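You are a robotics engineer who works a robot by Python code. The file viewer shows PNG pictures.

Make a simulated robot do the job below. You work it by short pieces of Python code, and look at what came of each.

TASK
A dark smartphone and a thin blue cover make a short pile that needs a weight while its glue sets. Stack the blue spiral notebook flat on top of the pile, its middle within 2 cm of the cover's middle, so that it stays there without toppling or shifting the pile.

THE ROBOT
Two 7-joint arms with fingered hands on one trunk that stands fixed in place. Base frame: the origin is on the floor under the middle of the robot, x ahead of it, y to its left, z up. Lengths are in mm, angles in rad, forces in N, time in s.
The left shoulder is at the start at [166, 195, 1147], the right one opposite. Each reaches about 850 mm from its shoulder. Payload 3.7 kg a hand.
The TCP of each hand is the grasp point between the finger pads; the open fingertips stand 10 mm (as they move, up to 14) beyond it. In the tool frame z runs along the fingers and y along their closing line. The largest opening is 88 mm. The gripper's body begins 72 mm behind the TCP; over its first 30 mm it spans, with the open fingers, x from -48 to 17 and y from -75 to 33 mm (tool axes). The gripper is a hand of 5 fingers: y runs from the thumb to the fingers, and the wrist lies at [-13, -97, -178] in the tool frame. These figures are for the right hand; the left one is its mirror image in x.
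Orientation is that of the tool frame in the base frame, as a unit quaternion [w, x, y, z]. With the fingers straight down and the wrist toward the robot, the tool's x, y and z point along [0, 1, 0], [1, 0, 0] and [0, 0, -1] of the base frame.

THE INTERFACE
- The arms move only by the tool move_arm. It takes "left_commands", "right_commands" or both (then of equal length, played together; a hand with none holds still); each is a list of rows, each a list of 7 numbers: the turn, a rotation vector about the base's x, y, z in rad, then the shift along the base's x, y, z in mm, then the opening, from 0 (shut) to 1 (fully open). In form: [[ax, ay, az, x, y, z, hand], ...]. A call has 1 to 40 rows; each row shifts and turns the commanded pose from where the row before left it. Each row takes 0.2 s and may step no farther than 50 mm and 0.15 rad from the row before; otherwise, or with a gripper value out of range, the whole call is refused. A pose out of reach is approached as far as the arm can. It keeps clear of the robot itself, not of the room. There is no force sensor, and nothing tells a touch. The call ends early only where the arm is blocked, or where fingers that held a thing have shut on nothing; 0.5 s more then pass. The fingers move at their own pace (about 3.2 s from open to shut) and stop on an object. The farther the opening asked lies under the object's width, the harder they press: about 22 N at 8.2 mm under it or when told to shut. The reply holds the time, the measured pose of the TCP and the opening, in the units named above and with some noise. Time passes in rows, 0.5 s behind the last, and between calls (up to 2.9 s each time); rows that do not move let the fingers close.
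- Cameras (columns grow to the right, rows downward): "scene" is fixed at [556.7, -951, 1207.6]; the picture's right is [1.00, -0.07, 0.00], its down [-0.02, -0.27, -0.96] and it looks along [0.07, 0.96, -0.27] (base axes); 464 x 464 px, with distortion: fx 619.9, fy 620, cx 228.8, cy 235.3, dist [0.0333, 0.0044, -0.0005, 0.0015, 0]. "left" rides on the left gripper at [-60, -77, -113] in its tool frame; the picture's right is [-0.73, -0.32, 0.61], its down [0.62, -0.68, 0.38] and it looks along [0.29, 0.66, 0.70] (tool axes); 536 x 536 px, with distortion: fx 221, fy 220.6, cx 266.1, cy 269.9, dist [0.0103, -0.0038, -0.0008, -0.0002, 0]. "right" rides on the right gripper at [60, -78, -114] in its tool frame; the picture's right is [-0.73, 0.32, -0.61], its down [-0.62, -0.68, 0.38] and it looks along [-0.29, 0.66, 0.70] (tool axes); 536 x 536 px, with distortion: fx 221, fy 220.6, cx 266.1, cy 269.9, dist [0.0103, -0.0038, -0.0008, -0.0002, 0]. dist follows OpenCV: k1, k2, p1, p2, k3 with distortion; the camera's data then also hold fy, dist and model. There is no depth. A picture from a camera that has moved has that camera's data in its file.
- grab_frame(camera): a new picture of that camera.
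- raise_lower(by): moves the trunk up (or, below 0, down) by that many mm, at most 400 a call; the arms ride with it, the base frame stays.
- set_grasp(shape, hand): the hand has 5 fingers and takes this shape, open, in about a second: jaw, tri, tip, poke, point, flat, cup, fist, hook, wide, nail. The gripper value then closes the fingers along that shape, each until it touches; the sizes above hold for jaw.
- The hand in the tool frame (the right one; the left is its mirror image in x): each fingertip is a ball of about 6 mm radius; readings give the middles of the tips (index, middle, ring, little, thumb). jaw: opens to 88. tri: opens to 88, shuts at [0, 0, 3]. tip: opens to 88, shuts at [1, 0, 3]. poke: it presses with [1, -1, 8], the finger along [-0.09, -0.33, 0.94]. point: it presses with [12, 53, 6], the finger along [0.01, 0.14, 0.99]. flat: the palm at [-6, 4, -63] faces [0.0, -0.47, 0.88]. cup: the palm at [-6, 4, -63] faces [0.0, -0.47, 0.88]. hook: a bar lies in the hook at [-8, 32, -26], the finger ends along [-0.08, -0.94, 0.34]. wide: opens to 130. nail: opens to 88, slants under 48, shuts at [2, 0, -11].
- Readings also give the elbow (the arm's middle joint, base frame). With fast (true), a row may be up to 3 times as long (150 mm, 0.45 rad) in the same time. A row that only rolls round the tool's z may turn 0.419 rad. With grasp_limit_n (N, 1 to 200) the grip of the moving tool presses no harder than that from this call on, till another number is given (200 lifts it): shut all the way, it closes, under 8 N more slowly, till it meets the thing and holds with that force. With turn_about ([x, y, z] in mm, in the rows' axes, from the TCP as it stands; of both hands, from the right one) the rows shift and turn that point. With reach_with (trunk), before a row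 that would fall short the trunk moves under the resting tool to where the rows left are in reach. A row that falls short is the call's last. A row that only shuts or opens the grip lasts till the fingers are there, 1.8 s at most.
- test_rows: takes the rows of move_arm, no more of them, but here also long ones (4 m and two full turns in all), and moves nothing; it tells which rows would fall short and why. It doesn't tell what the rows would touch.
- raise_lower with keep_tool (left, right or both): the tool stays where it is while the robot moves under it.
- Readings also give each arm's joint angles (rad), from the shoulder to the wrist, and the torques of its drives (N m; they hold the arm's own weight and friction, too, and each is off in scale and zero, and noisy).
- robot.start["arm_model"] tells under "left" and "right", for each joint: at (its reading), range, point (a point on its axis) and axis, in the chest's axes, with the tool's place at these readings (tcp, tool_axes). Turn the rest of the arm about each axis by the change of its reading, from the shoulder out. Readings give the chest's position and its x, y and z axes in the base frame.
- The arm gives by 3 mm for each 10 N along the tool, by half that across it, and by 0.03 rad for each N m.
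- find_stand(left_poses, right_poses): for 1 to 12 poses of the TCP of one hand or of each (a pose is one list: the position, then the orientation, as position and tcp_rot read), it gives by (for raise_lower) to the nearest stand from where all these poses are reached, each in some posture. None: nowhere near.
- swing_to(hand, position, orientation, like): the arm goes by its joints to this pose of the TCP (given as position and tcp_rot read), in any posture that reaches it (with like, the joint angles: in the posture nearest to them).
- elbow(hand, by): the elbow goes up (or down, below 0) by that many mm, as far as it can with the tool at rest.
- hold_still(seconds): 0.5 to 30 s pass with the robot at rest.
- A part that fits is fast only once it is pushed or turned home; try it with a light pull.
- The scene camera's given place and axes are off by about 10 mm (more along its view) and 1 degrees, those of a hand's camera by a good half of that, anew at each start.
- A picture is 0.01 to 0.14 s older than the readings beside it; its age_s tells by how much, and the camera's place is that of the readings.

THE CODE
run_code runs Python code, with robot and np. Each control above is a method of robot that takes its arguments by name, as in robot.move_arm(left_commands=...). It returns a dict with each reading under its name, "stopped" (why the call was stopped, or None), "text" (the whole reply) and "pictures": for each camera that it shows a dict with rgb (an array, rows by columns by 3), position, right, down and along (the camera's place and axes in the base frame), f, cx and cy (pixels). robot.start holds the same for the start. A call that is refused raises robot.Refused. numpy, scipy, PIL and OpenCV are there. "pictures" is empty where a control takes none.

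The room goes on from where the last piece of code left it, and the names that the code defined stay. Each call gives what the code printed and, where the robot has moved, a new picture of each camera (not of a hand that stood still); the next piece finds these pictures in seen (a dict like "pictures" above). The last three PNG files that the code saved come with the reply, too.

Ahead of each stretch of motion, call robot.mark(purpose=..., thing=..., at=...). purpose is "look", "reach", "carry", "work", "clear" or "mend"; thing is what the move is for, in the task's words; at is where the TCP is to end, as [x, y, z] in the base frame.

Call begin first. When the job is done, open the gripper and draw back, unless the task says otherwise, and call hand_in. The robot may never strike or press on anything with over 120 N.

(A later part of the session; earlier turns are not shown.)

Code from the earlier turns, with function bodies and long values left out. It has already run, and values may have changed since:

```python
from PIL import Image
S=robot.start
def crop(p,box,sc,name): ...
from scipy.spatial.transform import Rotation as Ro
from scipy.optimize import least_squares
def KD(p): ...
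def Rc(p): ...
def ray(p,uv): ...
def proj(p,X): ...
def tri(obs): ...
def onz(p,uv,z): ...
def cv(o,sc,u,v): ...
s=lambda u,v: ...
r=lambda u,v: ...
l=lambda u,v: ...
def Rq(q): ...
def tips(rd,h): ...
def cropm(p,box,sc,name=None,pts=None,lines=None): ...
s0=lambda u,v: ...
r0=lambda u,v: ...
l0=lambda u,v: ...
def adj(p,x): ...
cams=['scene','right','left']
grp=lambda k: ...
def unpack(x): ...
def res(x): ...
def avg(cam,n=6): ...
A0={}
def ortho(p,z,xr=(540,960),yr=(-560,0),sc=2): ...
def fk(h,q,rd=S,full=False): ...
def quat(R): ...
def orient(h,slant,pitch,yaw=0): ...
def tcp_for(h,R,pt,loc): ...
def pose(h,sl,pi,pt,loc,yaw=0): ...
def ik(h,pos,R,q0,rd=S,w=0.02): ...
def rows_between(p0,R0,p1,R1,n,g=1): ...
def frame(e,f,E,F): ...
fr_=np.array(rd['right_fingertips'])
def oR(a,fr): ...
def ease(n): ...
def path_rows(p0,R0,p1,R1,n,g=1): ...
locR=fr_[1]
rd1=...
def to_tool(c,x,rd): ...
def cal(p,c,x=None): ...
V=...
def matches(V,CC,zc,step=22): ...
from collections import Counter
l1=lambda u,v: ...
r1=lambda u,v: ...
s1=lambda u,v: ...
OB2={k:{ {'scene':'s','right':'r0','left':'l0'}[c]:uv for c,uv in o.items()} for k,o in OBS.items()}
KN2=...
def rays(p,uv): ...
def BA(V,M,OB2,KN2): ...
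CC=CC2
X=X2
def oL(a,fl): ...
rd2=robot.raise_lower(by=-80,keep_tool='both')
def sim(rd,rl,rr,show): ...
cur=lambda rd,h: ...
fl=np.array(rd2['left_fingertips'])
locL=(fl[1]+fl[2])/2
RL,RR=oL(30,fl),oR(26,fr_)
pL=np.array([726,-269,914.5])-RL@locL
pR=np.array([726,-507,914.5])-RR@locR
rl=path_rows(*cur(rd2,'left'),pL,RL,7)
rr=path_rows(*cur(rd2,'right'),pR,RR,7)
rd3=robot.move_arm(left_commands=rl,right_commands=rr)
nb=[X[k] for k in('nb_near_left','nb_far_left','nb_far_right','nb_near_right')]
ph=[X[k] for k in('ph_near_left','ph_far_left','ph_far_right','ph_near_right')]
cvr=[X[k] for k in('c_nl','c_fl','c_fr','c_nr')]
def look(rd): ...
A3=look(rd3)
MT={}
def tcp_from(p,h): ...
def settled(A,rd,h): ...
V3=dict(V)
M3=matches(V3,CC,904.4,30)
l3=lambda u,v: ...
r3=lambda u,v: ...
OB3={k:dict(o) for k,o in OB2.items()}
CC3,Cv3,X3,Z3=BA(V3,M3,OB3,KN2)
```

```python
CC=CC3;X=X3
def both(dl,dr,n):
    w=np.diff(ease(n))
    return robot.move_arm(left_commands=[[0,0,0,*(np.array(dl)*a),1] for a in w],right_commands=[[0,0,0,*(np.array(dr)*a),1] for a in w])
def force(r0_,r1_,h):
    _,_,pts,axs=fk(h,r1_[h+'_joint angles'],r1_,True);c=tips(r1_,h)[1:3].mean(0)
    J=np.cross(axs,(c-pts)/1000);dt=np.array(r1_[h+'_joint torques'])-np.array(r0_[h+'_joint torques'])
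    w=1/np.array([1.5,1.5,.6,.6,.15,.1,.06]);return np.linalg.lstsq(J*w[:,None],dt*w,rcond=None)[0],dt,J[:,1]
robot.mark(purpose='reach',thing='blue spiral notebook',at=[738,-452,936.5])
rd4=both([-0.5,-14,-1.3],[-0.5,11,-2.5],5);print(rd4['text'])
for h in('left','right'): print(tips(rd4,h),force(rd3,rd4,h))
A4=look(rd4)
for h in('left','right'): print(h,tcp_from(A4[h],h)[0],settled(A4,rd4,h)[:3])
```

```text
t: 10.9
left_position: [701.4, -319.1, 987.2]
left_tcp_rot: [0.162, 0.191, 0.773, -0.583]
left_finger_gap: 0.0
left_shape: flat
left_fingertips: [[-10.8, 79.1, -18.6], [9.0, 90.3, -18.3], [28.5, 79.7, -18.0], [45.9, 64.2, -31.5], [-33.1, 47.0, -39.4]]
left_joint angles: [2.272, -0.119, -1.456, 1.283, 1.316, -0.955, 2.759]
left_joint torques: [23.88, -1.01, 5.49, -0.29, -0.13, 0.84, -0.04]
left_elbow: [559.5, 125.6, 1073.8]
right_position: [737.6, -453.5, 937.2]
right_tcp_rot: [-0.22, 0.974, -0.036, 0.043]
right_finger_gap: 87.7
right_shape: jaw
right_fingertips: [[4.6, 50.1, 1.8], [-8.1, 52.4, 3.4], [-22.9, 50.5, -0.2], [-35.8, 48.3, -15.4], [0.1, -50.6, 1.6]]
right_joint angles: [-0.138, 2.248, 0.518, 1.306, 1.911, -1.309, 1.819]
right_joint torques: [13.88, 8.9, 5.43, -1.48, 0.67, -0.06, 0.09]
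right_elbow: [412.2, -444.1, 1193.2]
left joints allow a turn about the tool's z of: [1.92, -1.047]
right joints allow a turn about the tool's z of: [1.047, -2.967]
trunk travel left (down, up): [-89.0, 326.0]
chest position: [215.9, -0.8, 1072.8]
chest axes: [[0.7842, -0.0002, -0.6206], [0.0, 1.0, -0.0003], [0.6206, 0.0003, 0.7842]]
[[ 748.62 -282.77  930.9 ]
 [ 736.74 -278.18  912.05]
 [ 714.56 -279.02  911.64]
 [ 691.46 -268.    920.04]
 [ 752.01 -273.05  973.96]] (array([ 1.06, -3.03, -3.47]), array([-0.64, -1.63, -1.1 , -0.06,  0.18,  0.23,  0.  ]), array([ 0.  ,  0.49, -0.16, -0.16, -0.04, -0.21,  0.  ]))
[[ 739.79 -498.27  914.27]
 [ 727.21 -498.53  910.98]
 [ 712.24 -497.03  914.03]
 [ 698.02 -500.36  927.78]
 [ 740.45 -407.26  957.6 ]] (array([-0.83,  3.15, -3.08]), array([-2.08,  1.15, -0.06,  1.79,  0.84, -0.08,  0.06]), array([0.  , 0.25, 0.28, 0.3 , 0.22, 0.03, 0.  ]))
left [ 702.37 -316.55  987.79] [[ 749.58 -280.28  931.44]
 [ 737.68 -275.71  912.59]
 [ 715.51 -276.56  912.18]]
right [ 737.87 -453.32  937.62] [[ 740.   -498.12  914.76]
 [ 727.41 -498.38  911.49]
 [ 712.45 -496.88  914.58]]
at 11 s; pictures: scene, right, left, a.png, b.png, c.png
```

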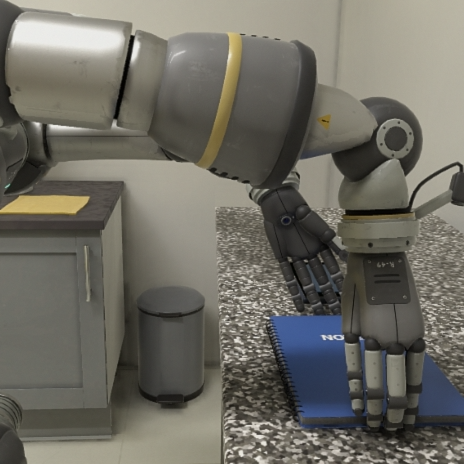

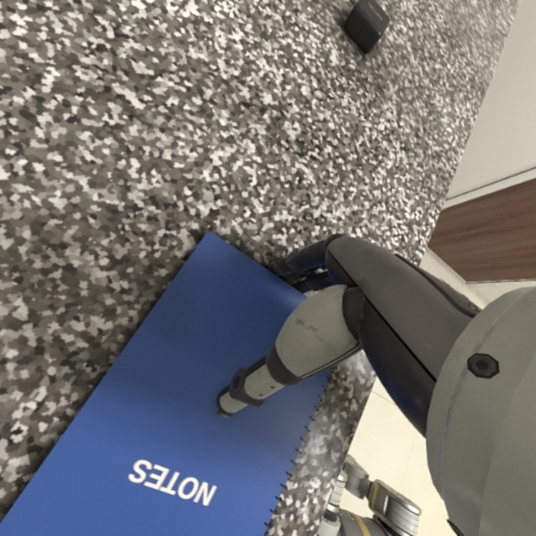

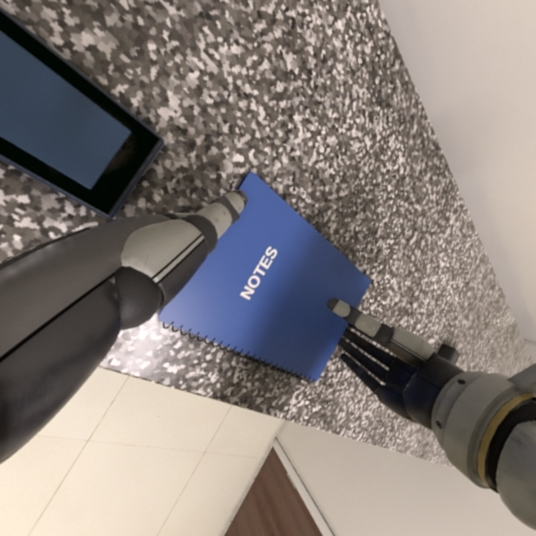

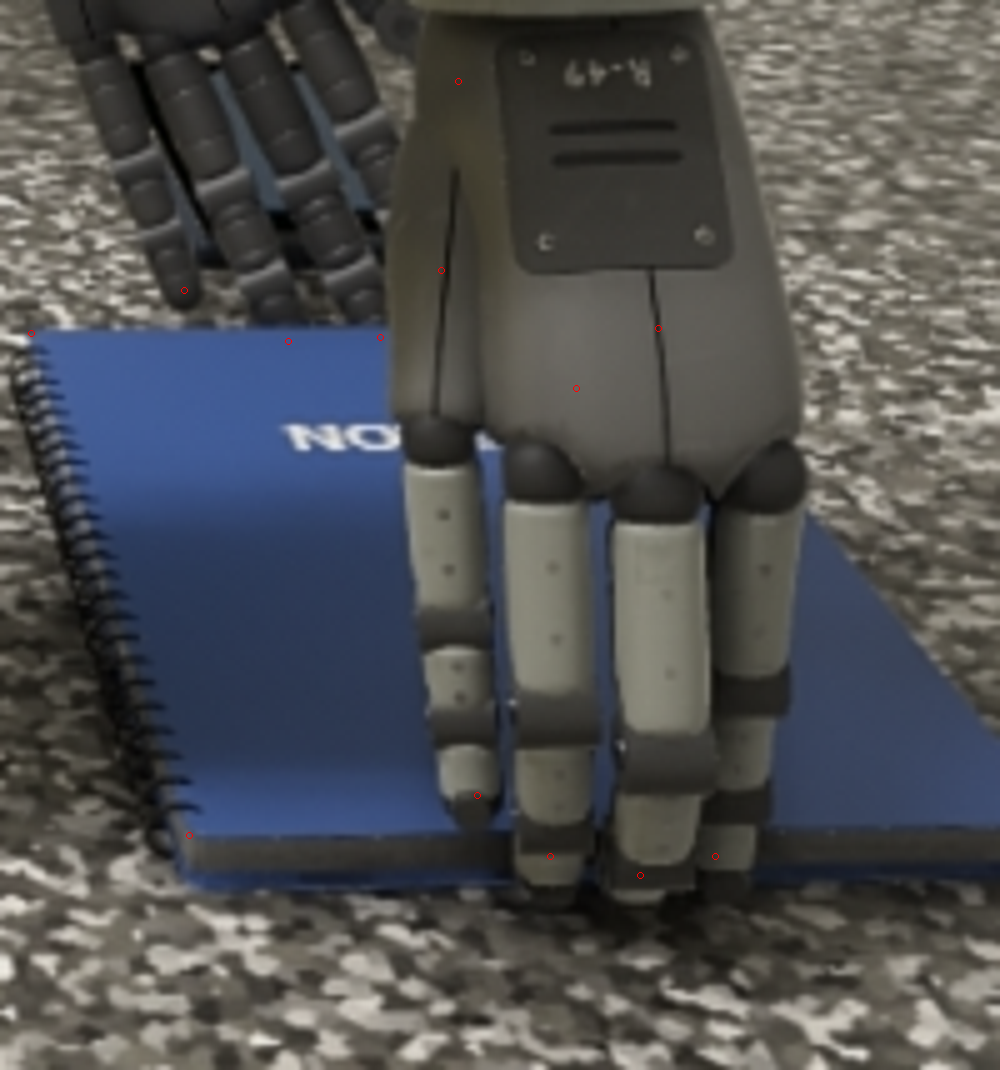

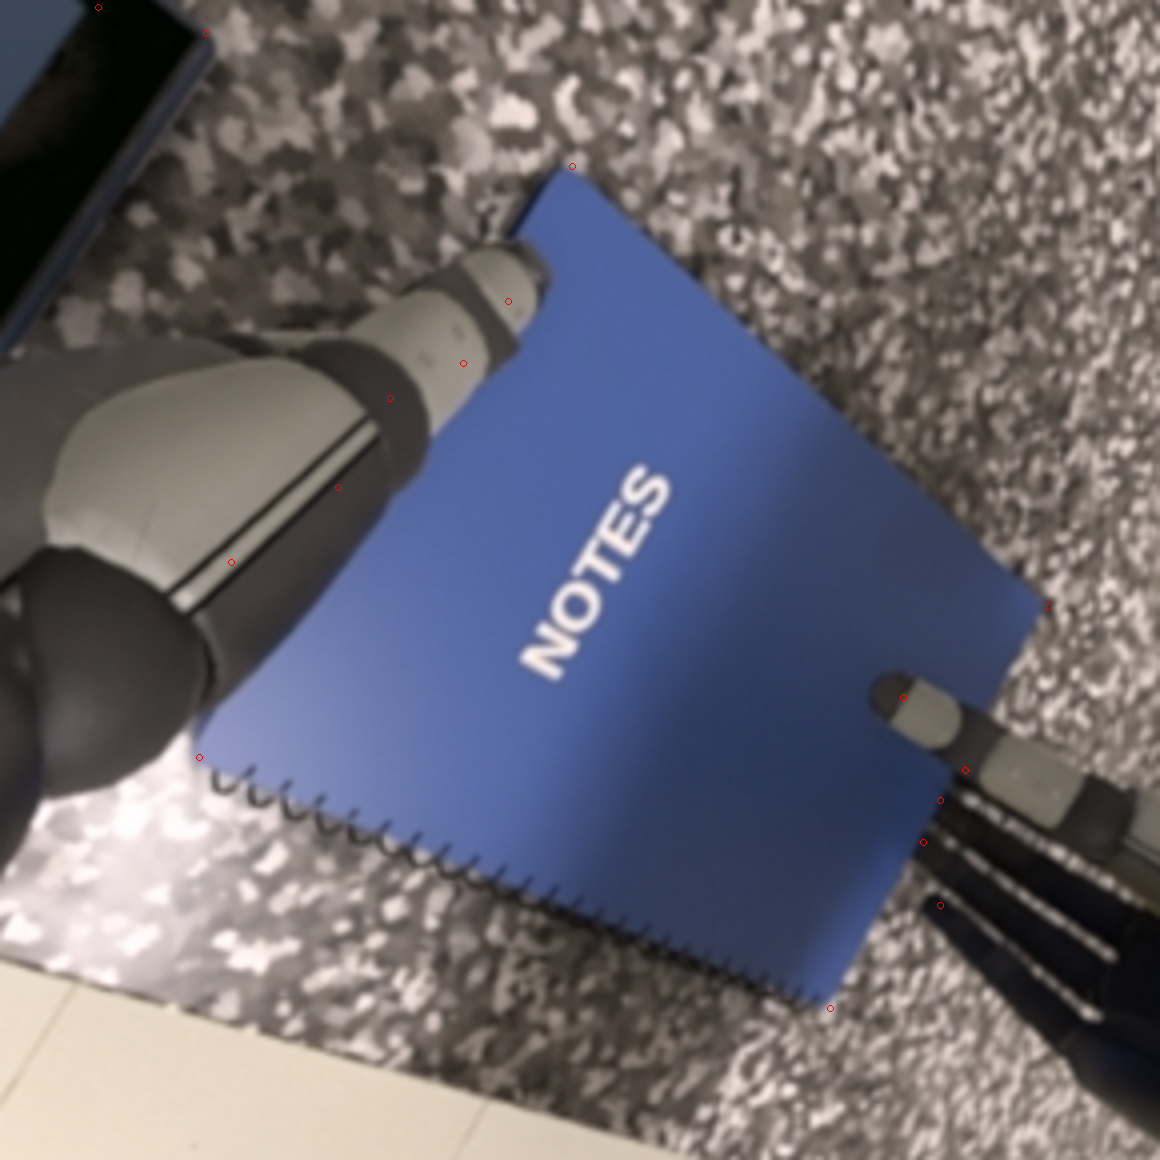

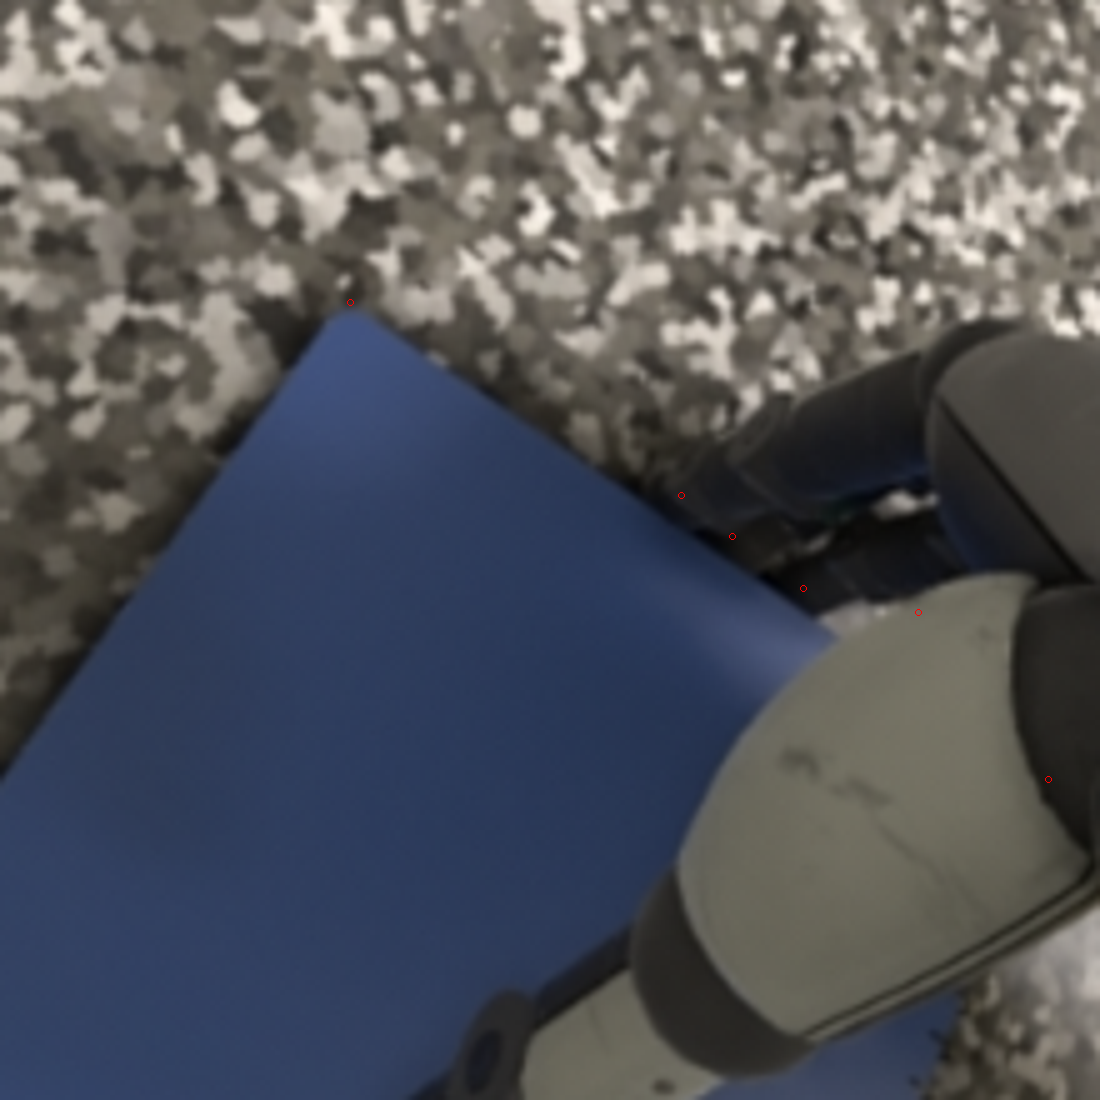

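```python
def seg(d,n): return [[0,0,0,*(np.array(d,float)*a),1] for a in np.diff(ease(n))]
robot.mark(purpose='carry',thing='blue spiral notebook',at=[738,-449,965])
rd5=robot.move_arm(left_commands=seg([0,-5.5,1],3)+seg([0,0,27],7),right_commands=seg([0,4,1],3)+seg([0,0,27],7));print(rd5['text'])
for h in('left','right'): print(tips(rd5,h),force(rd3,rd5,h))
nb0=np.array([X[k] for k in('nb_near_left','nb_far_left','nb_far_right','nb_near_right')]);nb=nb0+[0,0,25]
A5=look(rd5)
for h in('left','right'): print(h,tcp_from(A5[h],h)[0],settled(A5,rd5,h)[:3])
```

```text
t: 13.4
left_position: [702.6, -321.1, 1013.7]
left_tcp_rot: [0.162, 0.189, 0.777, -0.579]
left_finger_gap: 0.0
left_shape: flat
left_fingertips: [[-10.8, 79.1, -18.6], [8.6, 92.2, -18.1], [26.8, 82.1, -19.7], [46.4, 64.9, -32.0], [-33.1, 47.0, -39.4]]
left_joint angles: [2.367, -0.134, -1.482, 1.246, 1.414, -0.956, 2.752]
left_joint torques: [26.73, -2.03, 7.93, 0.37, 0.25, 2.84, -0.12]
left_elbow: [555.8, 120.7, 1103.4]
right_position: [736.8, -452.5, 962.2]
right_tcp_rot: [-0.22, 0.974, -0.036, 0.043]
right_finger_gap: 86.2
right_shape: jaw
right_fingertips: [[4.6, 50.1, 1.8], [-8.5, 50.9, 2.7], [-22.5, 49.8, 0.3], [-35.8, 48.3, -15.4], [0.1, -50.6, 1.6]]
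right_joint angles: [-0.096, 2.26, 0.527, 1.286, 1.927, -1.365, 1.801]
right_joint torques: [16.17, 11.46, 8.67, -1.36, 1.51, 0.32, -0.03]
right_elbow: [408.2, -443.9, 1204.2]
left joints allow a turn about the tool's z of: [1.92, -0.873]
right joints allow a turn about the tool's z of: [0.873, -2.967]
trunk travel left (down, up): [-89.0, 326.0]
chest position: [216.5, -0.1, 1072.6]
chest axes: [[0.7824, 0.0002, -0.6227], [0.0, 1.0, 0.0002], [0.6227, -0.0002, 0.7824]]
[[ 749.49 -283.92  957.68]
 [ 738.8  -278.95  937.44]
 [ 717.95 -278.1   937.79]
 [ 692.1  -268.66  946.4 ]
 [ 752.91 -274.62 1000.83]] (array([  0.69, -10.42,  -0.18]), array([ 2.21, -2.65,  1.34,  0.6 ,  0.56,  2.23, -0.08]), array([-0.  ,  0.48, -0.18, -0.15, -0.05, -0.21,  0.  ]))
[[ 738.99 -497.27  939.27]
 [ 726.02 -496.44  937.23]
 [ 711.92 -495.22  938.91]
 [ 697.22 -499.36  952.78]
 [ 739.65 -406.26  982.6 ]] (array([0.28, 8.41, 2.66]), array([ 0.21,  3.71,  3.18,  1.91,  1.68,  0.3 , -0.06]), array([-0.  ,  0.25,  0.28,  0.29,  0.22,  0.03,  0.  ]))
left [ 705.16 -319.35 1014.05] [[ 752.02 -282.01  958.11]
 [ 741.35 -277.04  937.88]
 [ 720.49 -276.22  938.21]]
right [ 737.77 -452.53  962.56] [[ 739.8  -497.3   939.63]
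 [ 726.82 -496.45  937.63]
 [ 712.73 -495.21  939.36]]
at 14 s; pictures: scene, right, left, a.png, b.png, c.png
```

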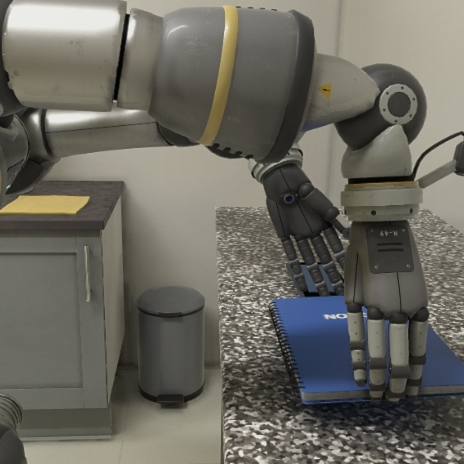

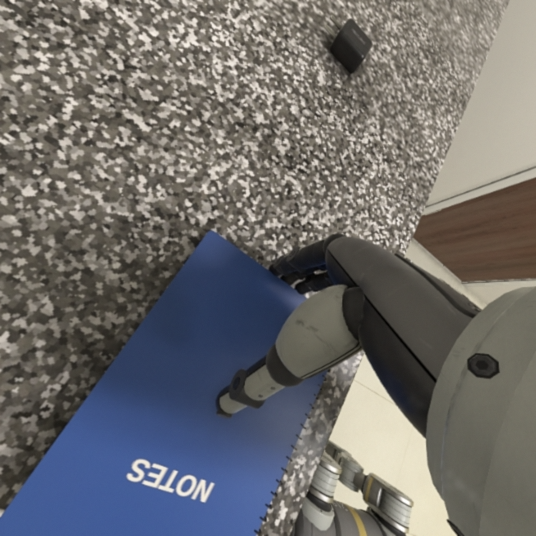

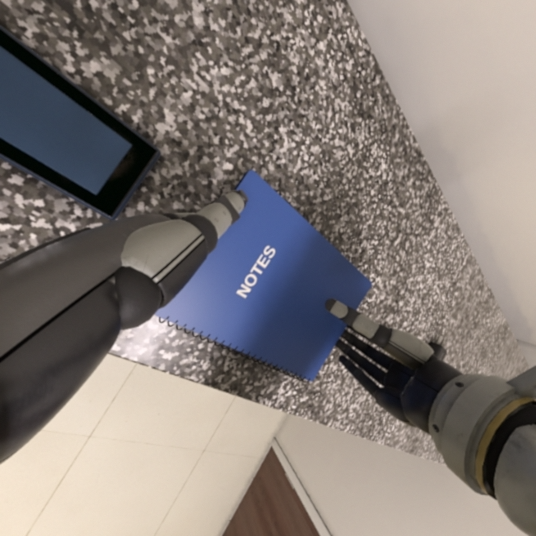

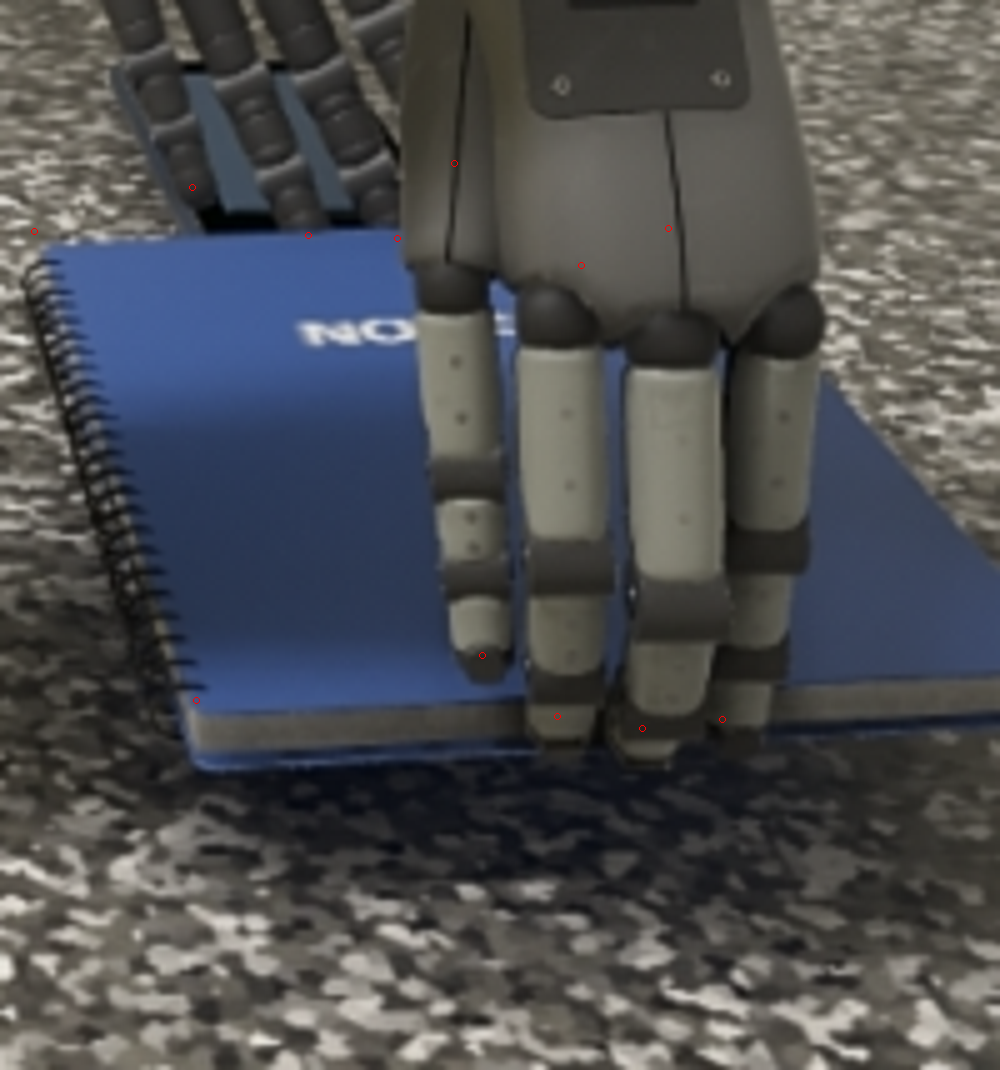

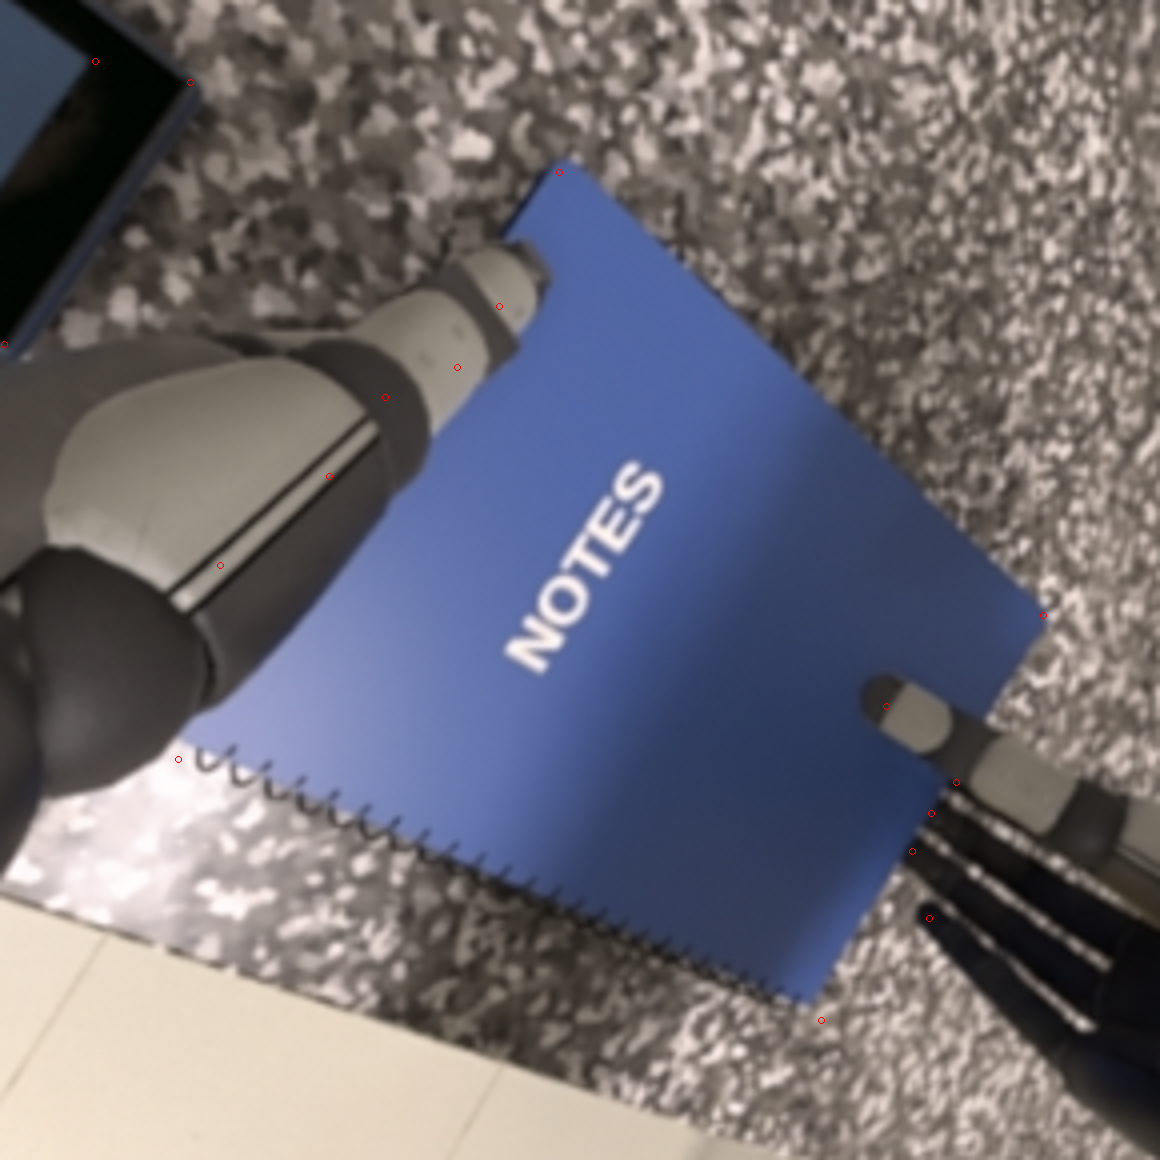

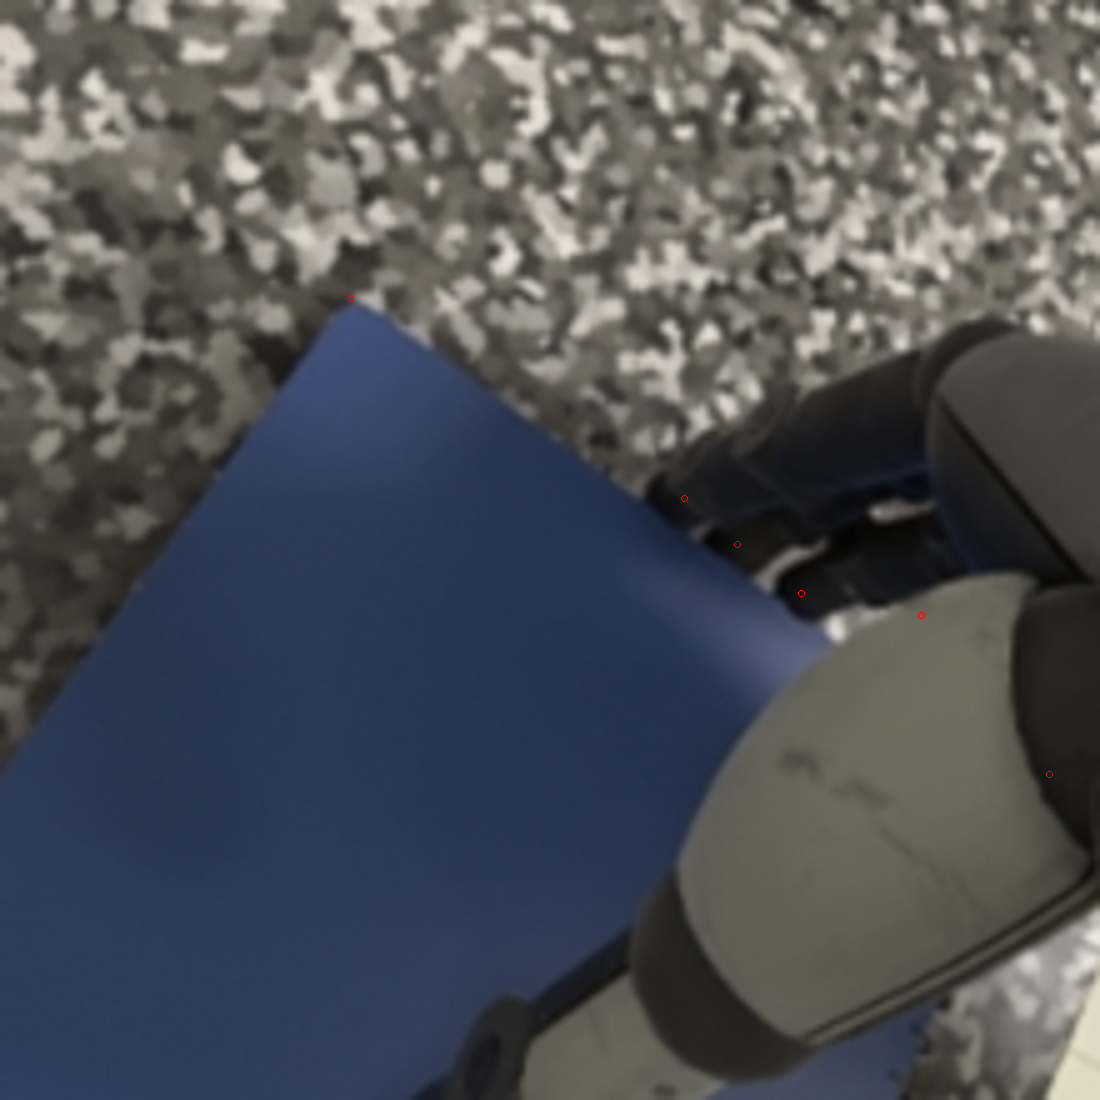

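```python
from scipy.ndimage import map_coordinates
W_,L_=148.6,209.5
def nbc(x):
    c=np.array([[-1,1,0],[1,1,0],[1,-1,0],[-1,-1,0]])*[W_/2,L_/2,0]
    return x[:3]+c@Ro.from_rotvec(x[3:]).as_matrix().T
def fitnb(A,x0,wins=(9,4,3),use=cams):
    x=np.array(x0,float);Cc={c:cal(A[c],c) for c in use}
    for win in wins:
        ob=[];cs=nbc(x)
        for c in use:
            im=np.asarray(Cc[c]['rgb'],float);B=im[...,2]-im[...,0];ctr=proj(Cc[c],x[:3])[0]
            for e in range(3):
                for t in np.linspace(.06,.94,30):
                    a=cs[e]+(cs[e+1]-cs[e])*t
                    if ((a-Cc[c]['position'])@Cc[c]['along'])<.45*np.linalg.norm(a-Cc[c]['position']): continue
                    u,u2=proj(Cc[c],np.array([a,a+(cs[e+1]-cs[e])*.01]))
                    if u.min()<win+3 or u.max()>im.shape[0]-win-4: continue
                    d=u2-u;n=np.array([d[1],-d[0]])/np.linalg.norm(d);n*=np.sign(n@(u-ctr))
                    ss=np.arange(-win-2,win+2.01,.25);pp=u+ss[:,None]*n;v=map_coordinates(B,[pp[:,1],pp[:,0]],order=1)
                    if v[:4].mean()<25 or v[-4:].mean()>.4*v[:4].mean(): continue
                    th=(v[:4].mean()+v[-4:].mean())/2;k=np.argmax(v<th)
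                    o,dd=ray(Cc[c],u+n*(ss[k]-.25*(th-v[k])/(v[k-1]-v[k])));ob.append((c,e,o,dd,Cc[c]['f']))
        def f(x):
            cs=nbc(x);r_=[]
            for c,e,o,dd,ff in ob:
                n=np.cross(cs[e]-o,cs[e+1]-o);r_.append(n@dd/np.linalg.norm(n)*ff)
            return np.array(r_)
        so=least_squares(f,x,loss='soft_l1',x_scale=[1,1,1,.01,.01,.01]);x=so.x
    print('nb',x[:3],np.degrees(x[3:]),'rms',np.median(abs(so.fun)).round(2),dict(Counter((o[0][0],o[1]) for o in ob)))
    return x
x4=fitnb(A4,[727,-388,916.3,0,0,0]);x5=fitnb(A5,[728,-387,941,0,-.03,0])
A5b={c:avg(c,3)[0] for c in cams};x5b=fitnb(A5b,x5)
cvr=np.array([X[k] for k in('c_nl','c_fl','c_fr','c_nr')]);tgt=cvr.mean(0);print(tgt)
def rigid(rd,piv,d,rv,n):
    out={}
    for h in('left','right'):
        p=np.array(rd[h+'_position']);e=ease(n)
        ps=np.array([piv+np.array(d)*t+Ro.from_rotvec(np.array(rv)*t).apply(p-piv) for t in e])
        out[h+'_commands']=[[*(np.array(rv)*a),*dp,1] for a,dp in zip(np.diff(e),np.diff(ps,axis=0))]
    return out
cm=rigid(rd5,x5b[:3],[tgt[0]-x5b[0],tgt[1]-x5b[1],0],[0,-x5b[4],0],26)
print(robot.test_rows(**cm)['text'])
```

```text
nb [ 727.75 -388.33  916.15] [0.34 0.46 0.26] rms 0.33 {('s', 0): 17, ('s', 1): 11, ('s', 2): 16, ('r', 1): 28, ('r', 2): 20, ('l', 0): 13, ('l', 1): 30, ('l', 2): 25}
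nb [ 728.58 -386.69  940.97] [ 0.07 -2.94 -0.65] rms 0.14 {('s', 0): 17, ('s', 1): 10, ('s', 2): 16, ('r', 1): 27, ('r', 2): 20, ('l', 0): 4, ('l', 1): 30, ('l', 2): 25}
nb [ 728.58 -386.68  940.98] [ 0.07 -2.95 -0.65] rms 0.14 {('s', 0): 17, ('s', 1): 10, ('s', 2): 16, ('r', 1): 27, ('r', 2): 20, ('l', 0): 4, ('l', 1): 30, ('l', 2): 25}
[ 739.46 -146.73  914.44]
every row is in reach
left fingertips at the last pose, as now bent (base frame): [[759.0, -50.0, 957.0], [748.0, -45.0, 939.0], [727.0, -44.0, 939.0], [703.0, -34.0, 949.0], [767.0, -40.0, 1000.0]]
right fingertips at the last pose, as now bent (base frame): [[751.0, -253.0, 941.0], [737.0, -252.0, 939.0], [723.0, -252.0, 942.0], [710.0, -256.0, 957.0], [754.0, -163.0, 985.0]]
at 14 s; pictures: scene
```

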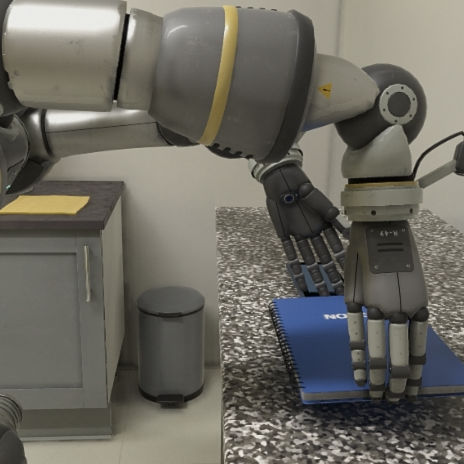

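```python
d=[tgt[0]+0.5-x5b[0],tgt[1]-x5b[1],0]
cm=rigid(rd5,x5b[:3],d,[0,np.radians(2.6),0],26)
t=robot.test_rows(**{k:v+[[0,0,0,0,12,0,1]]*2 for k,v in cm.items()})['text'];print(t)
if t.startswith('every row'):
    robot.mark(purpose='carry',thing='blue spiral notebook',at=[float(v) for v in np.array(rd5['right_position'])+d])
    rd6=robot.move_arm(**cm);print(rd6['text'])
    nb=nbc(np.r_[tgt[:2],941,0,0,0]);A6=look(rd6)
    for h in('left','right'): print(h,tips(rd6,h)[:4],settled(A6,rd6,h)[:3])
    x6=fitnb(A6,np.r_[tgt[:2],941,0,0,0])
```

```text
every row is in reach
left fingertips at the last pose, as now bent (base frame): [[760.0, -26.0, 957.0], [748.0, -21.0, 939.0], [728.0, -20.0, 939.0], [703.0, -10.0, 948.0], [767.0, -16.0, 1000.0]]
right fingertips at the last pose, as now bent (base frame): [[752.0, -229.0, 941.0], [738.0, -228.0, 939.0], [724.0, -228.0, 942.0], [710.0, -232.0, 957.0], [754.0, -139.0, 985.0]]
t: 19.2
left_position: [717.7, -80.4, 1013.7]
left_tcp_rot: [0.143, 0.175, 0.781, -0.582]
left_finger_gap: 0.0
left_shape: flat
left_fingertips: [[-10.8, 79.1, -18.6], [8.6, 88.2, -16.6], [27.1, 82.4, -20.7], [46.4, 64.9, -32.0], [-33.1, 47.0, -39.4]]
left_joint angles: [2.307, 0.543, -1.41, 1.763, 1.587, -1.019, 2.562]
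left_joint torques: [24.7, -3.97, 8.07, 1.03, 0.86, 3.18, -0.15]
left_elbow: [533.3, 342.5, 1083.7]
right_position: [749.8, -214.4, 962.9]
right_tcp_rot: [-0.218, 0.975, -0.043, 0.023]
right_finger_gap: 85.5
right_shape: jaw
right_fingertips: [[5.2, 48.2, 3.7], [-9.8, 50.3, 3.5], [-22.5, 49.8, 0.3], [-35.8, 48.3, -15.4], [0.1, -50.6, 1.6]]
right_joint angles: [-0.328, 2.508, 0.991, 1.487, 1.88, -1.543, 2.363]
right_joint torques: [18.16, 6.23, 10.2, -1.7, 1.54, 1.19, -0.14]
right_elbow: [477.9, -374.3, 1198.2]
left joints allow a turn about the tool's z of: [6.283, -1.571]
right joints allow a turn about the tool's z of: [0.524, -4.189]
trunk travel left (down, up): [-89.0, 326.0]
chest position: [216.4, 0.1, 1072.6]
chest axes: [[0.7824, 0.0, -0.6228], [0.0, 1.0, 0.0], [0.6228, 0.0, 0.7824]]
left [[761.83 -43.06 955.58]
 [748.45 -40.52 938.91]
 [729.21 -36.13 937.15]
 [703.96 -27.79 947.12]] [[763.24 -41.03 955.73]
 [749.87 -38.52 939.05]
 [730.62 -34.18 937.28]]
right [[ 751.65 -256.77  939.12]
 [ 736.56 -257.34  938.01]
 [ 723.75 -257.05  940.78]
 [ 709.63 -261.09  955.27]] [[ 751.88 -257.34  939.07]
 [ 736.78 -257.93  938.02]
 [ 723.99 -257.65  940.84]]
nb [ 738.13 -147.8   938.93] [ -0.04 -16.26  -0.33] rms 0.15 {('s', 0): 17, ('s', 1): 21, ('s', 2): 20, ('r', 1): 26, ('r', 2): 21, ('l', 0): 3, ('l', 1): 30, ('l', 2): 26}
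at 19 s; pictures: scene, right, left, a.png, b.png, c.png
```

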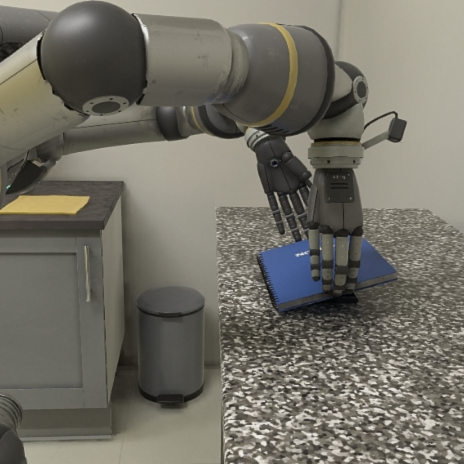

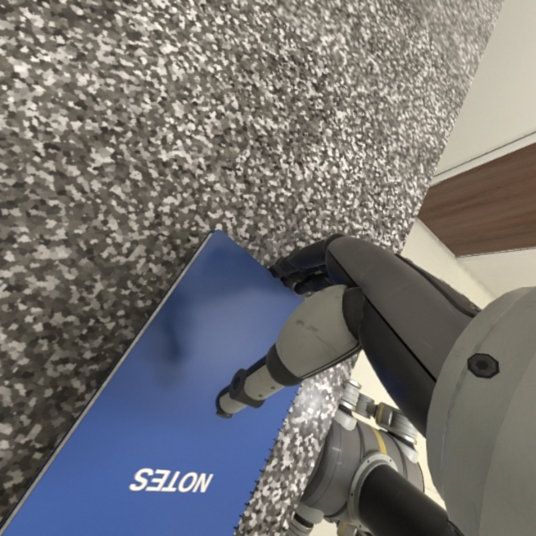

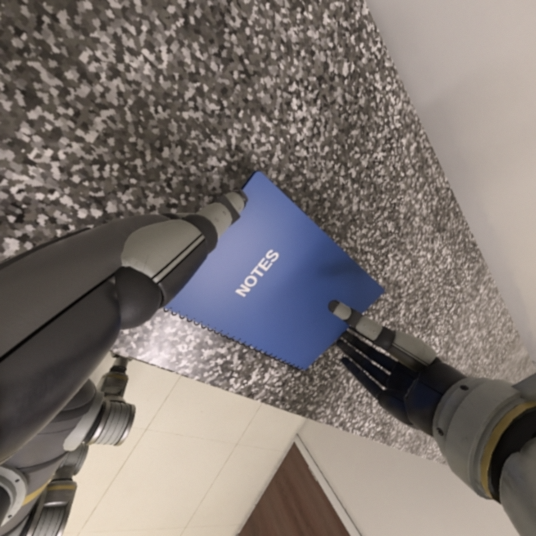

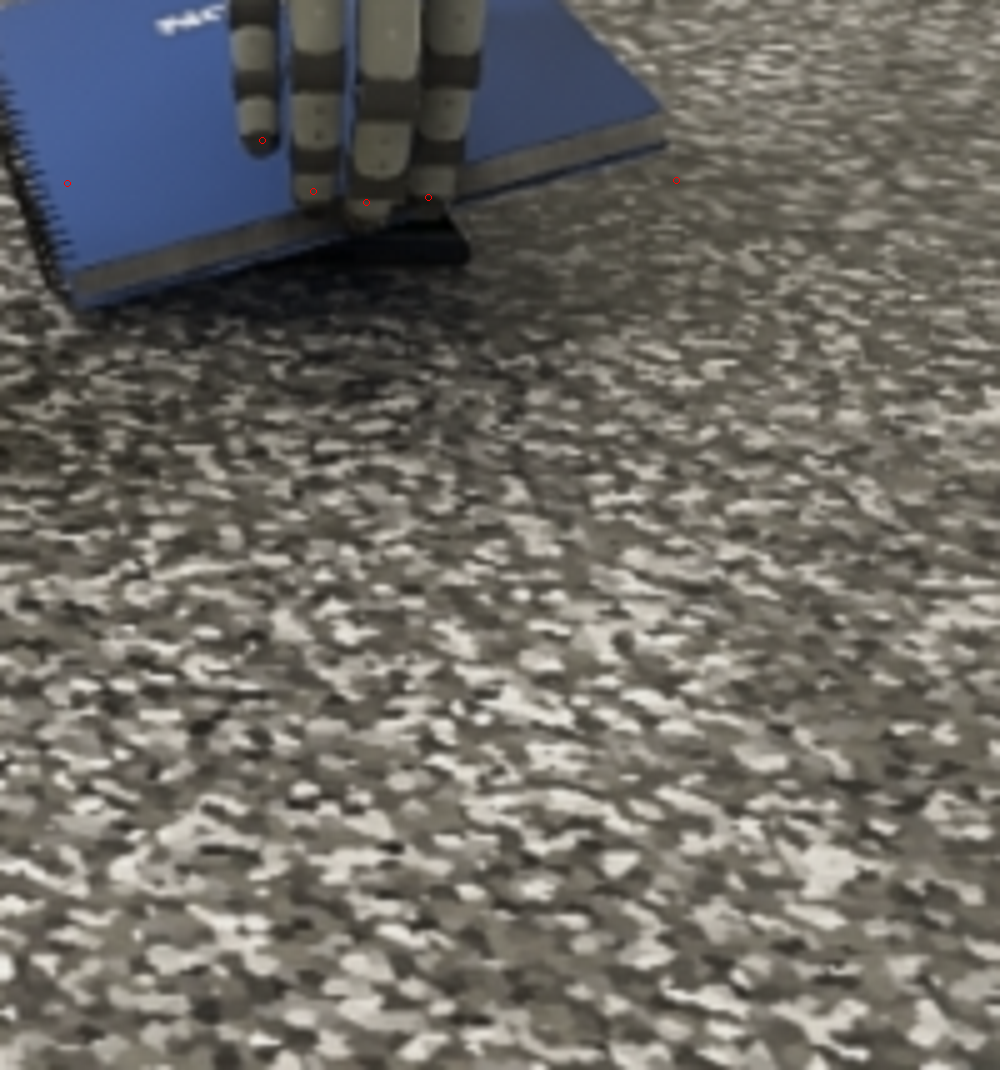

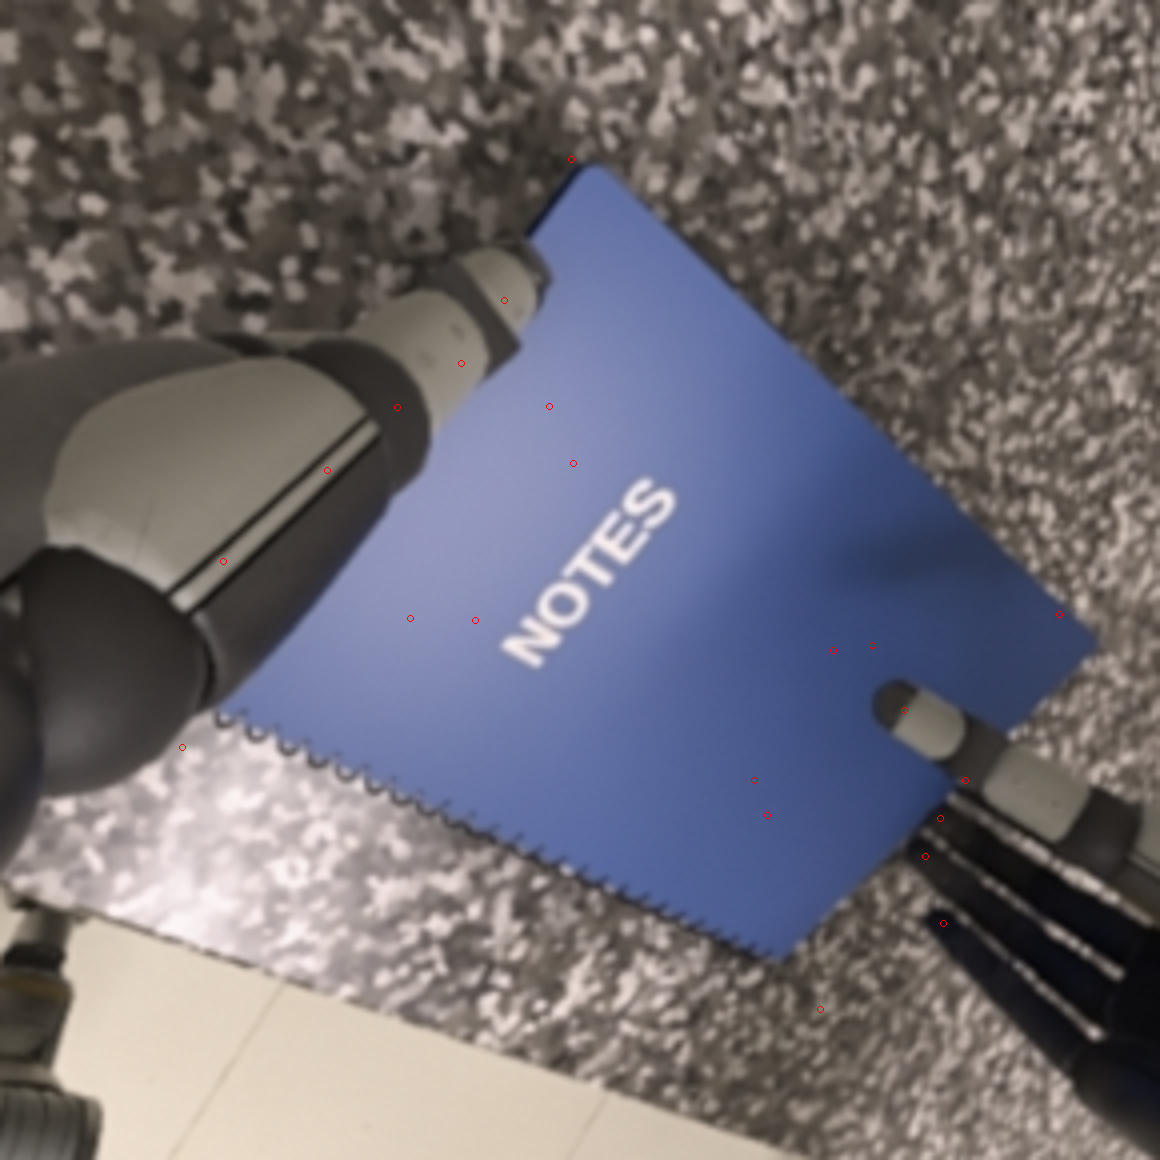

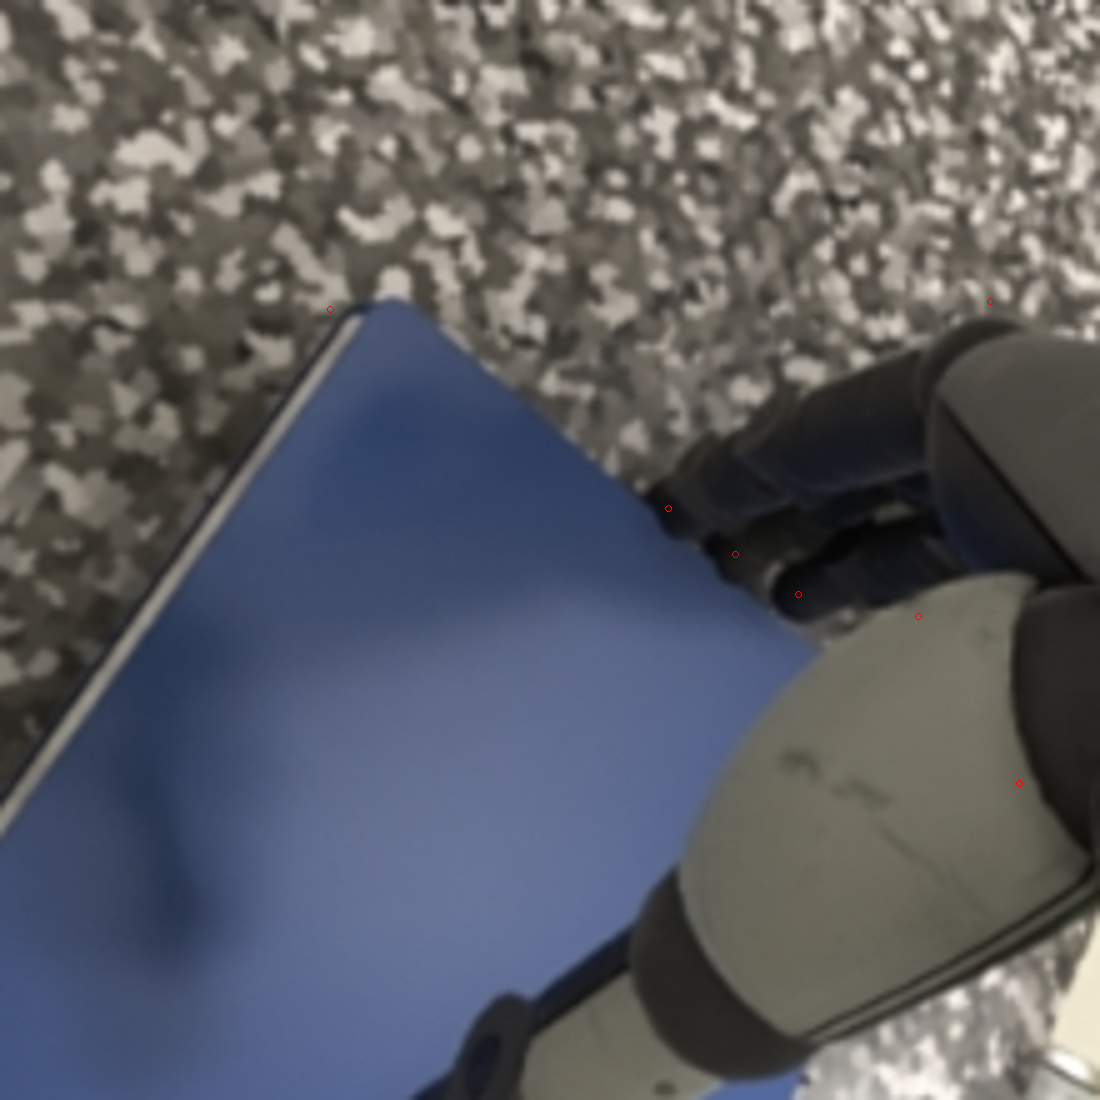

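```python
ph=np.array([X[k] for k in('ph_near_left','ph_far_left','ph_far_right','ph_near_right')])
def compare(p,box=(270,270,400,320),g=.55):
    ims=[]
    for q in(A0['scene'],p):
        q=cal(q,'scene');q=dict(q);q['rgb']=(255*(np.asarray(q['rgb'])/255)**g)
        ims.append(np.array(cropm(q,box,9,None,np.vstack([ph[2:],ph[2:]-[0,0,9],cvr[2:]]))))
    Image.fromarray(np.vstack(ims)).save('a.png')
p,_=avg('scene',6);compare(p)
A6b={c:avg(c,2)[0] for c in cams};x6b=fitnb(A6b,x6)
```

```text
nb [ 738.12 -147.8   938.93] [ -0.04 -16.26  -0.34] rms 0.17 {('s', 0): 17, ('s', 1): 21, ('s', 2): 20, ('r', 1): 26, ('r', 2): 21, ('l', 0): 3, ('l', 1): 30, ('l', 2): 26}
at 19 s; pictures: a.png
```

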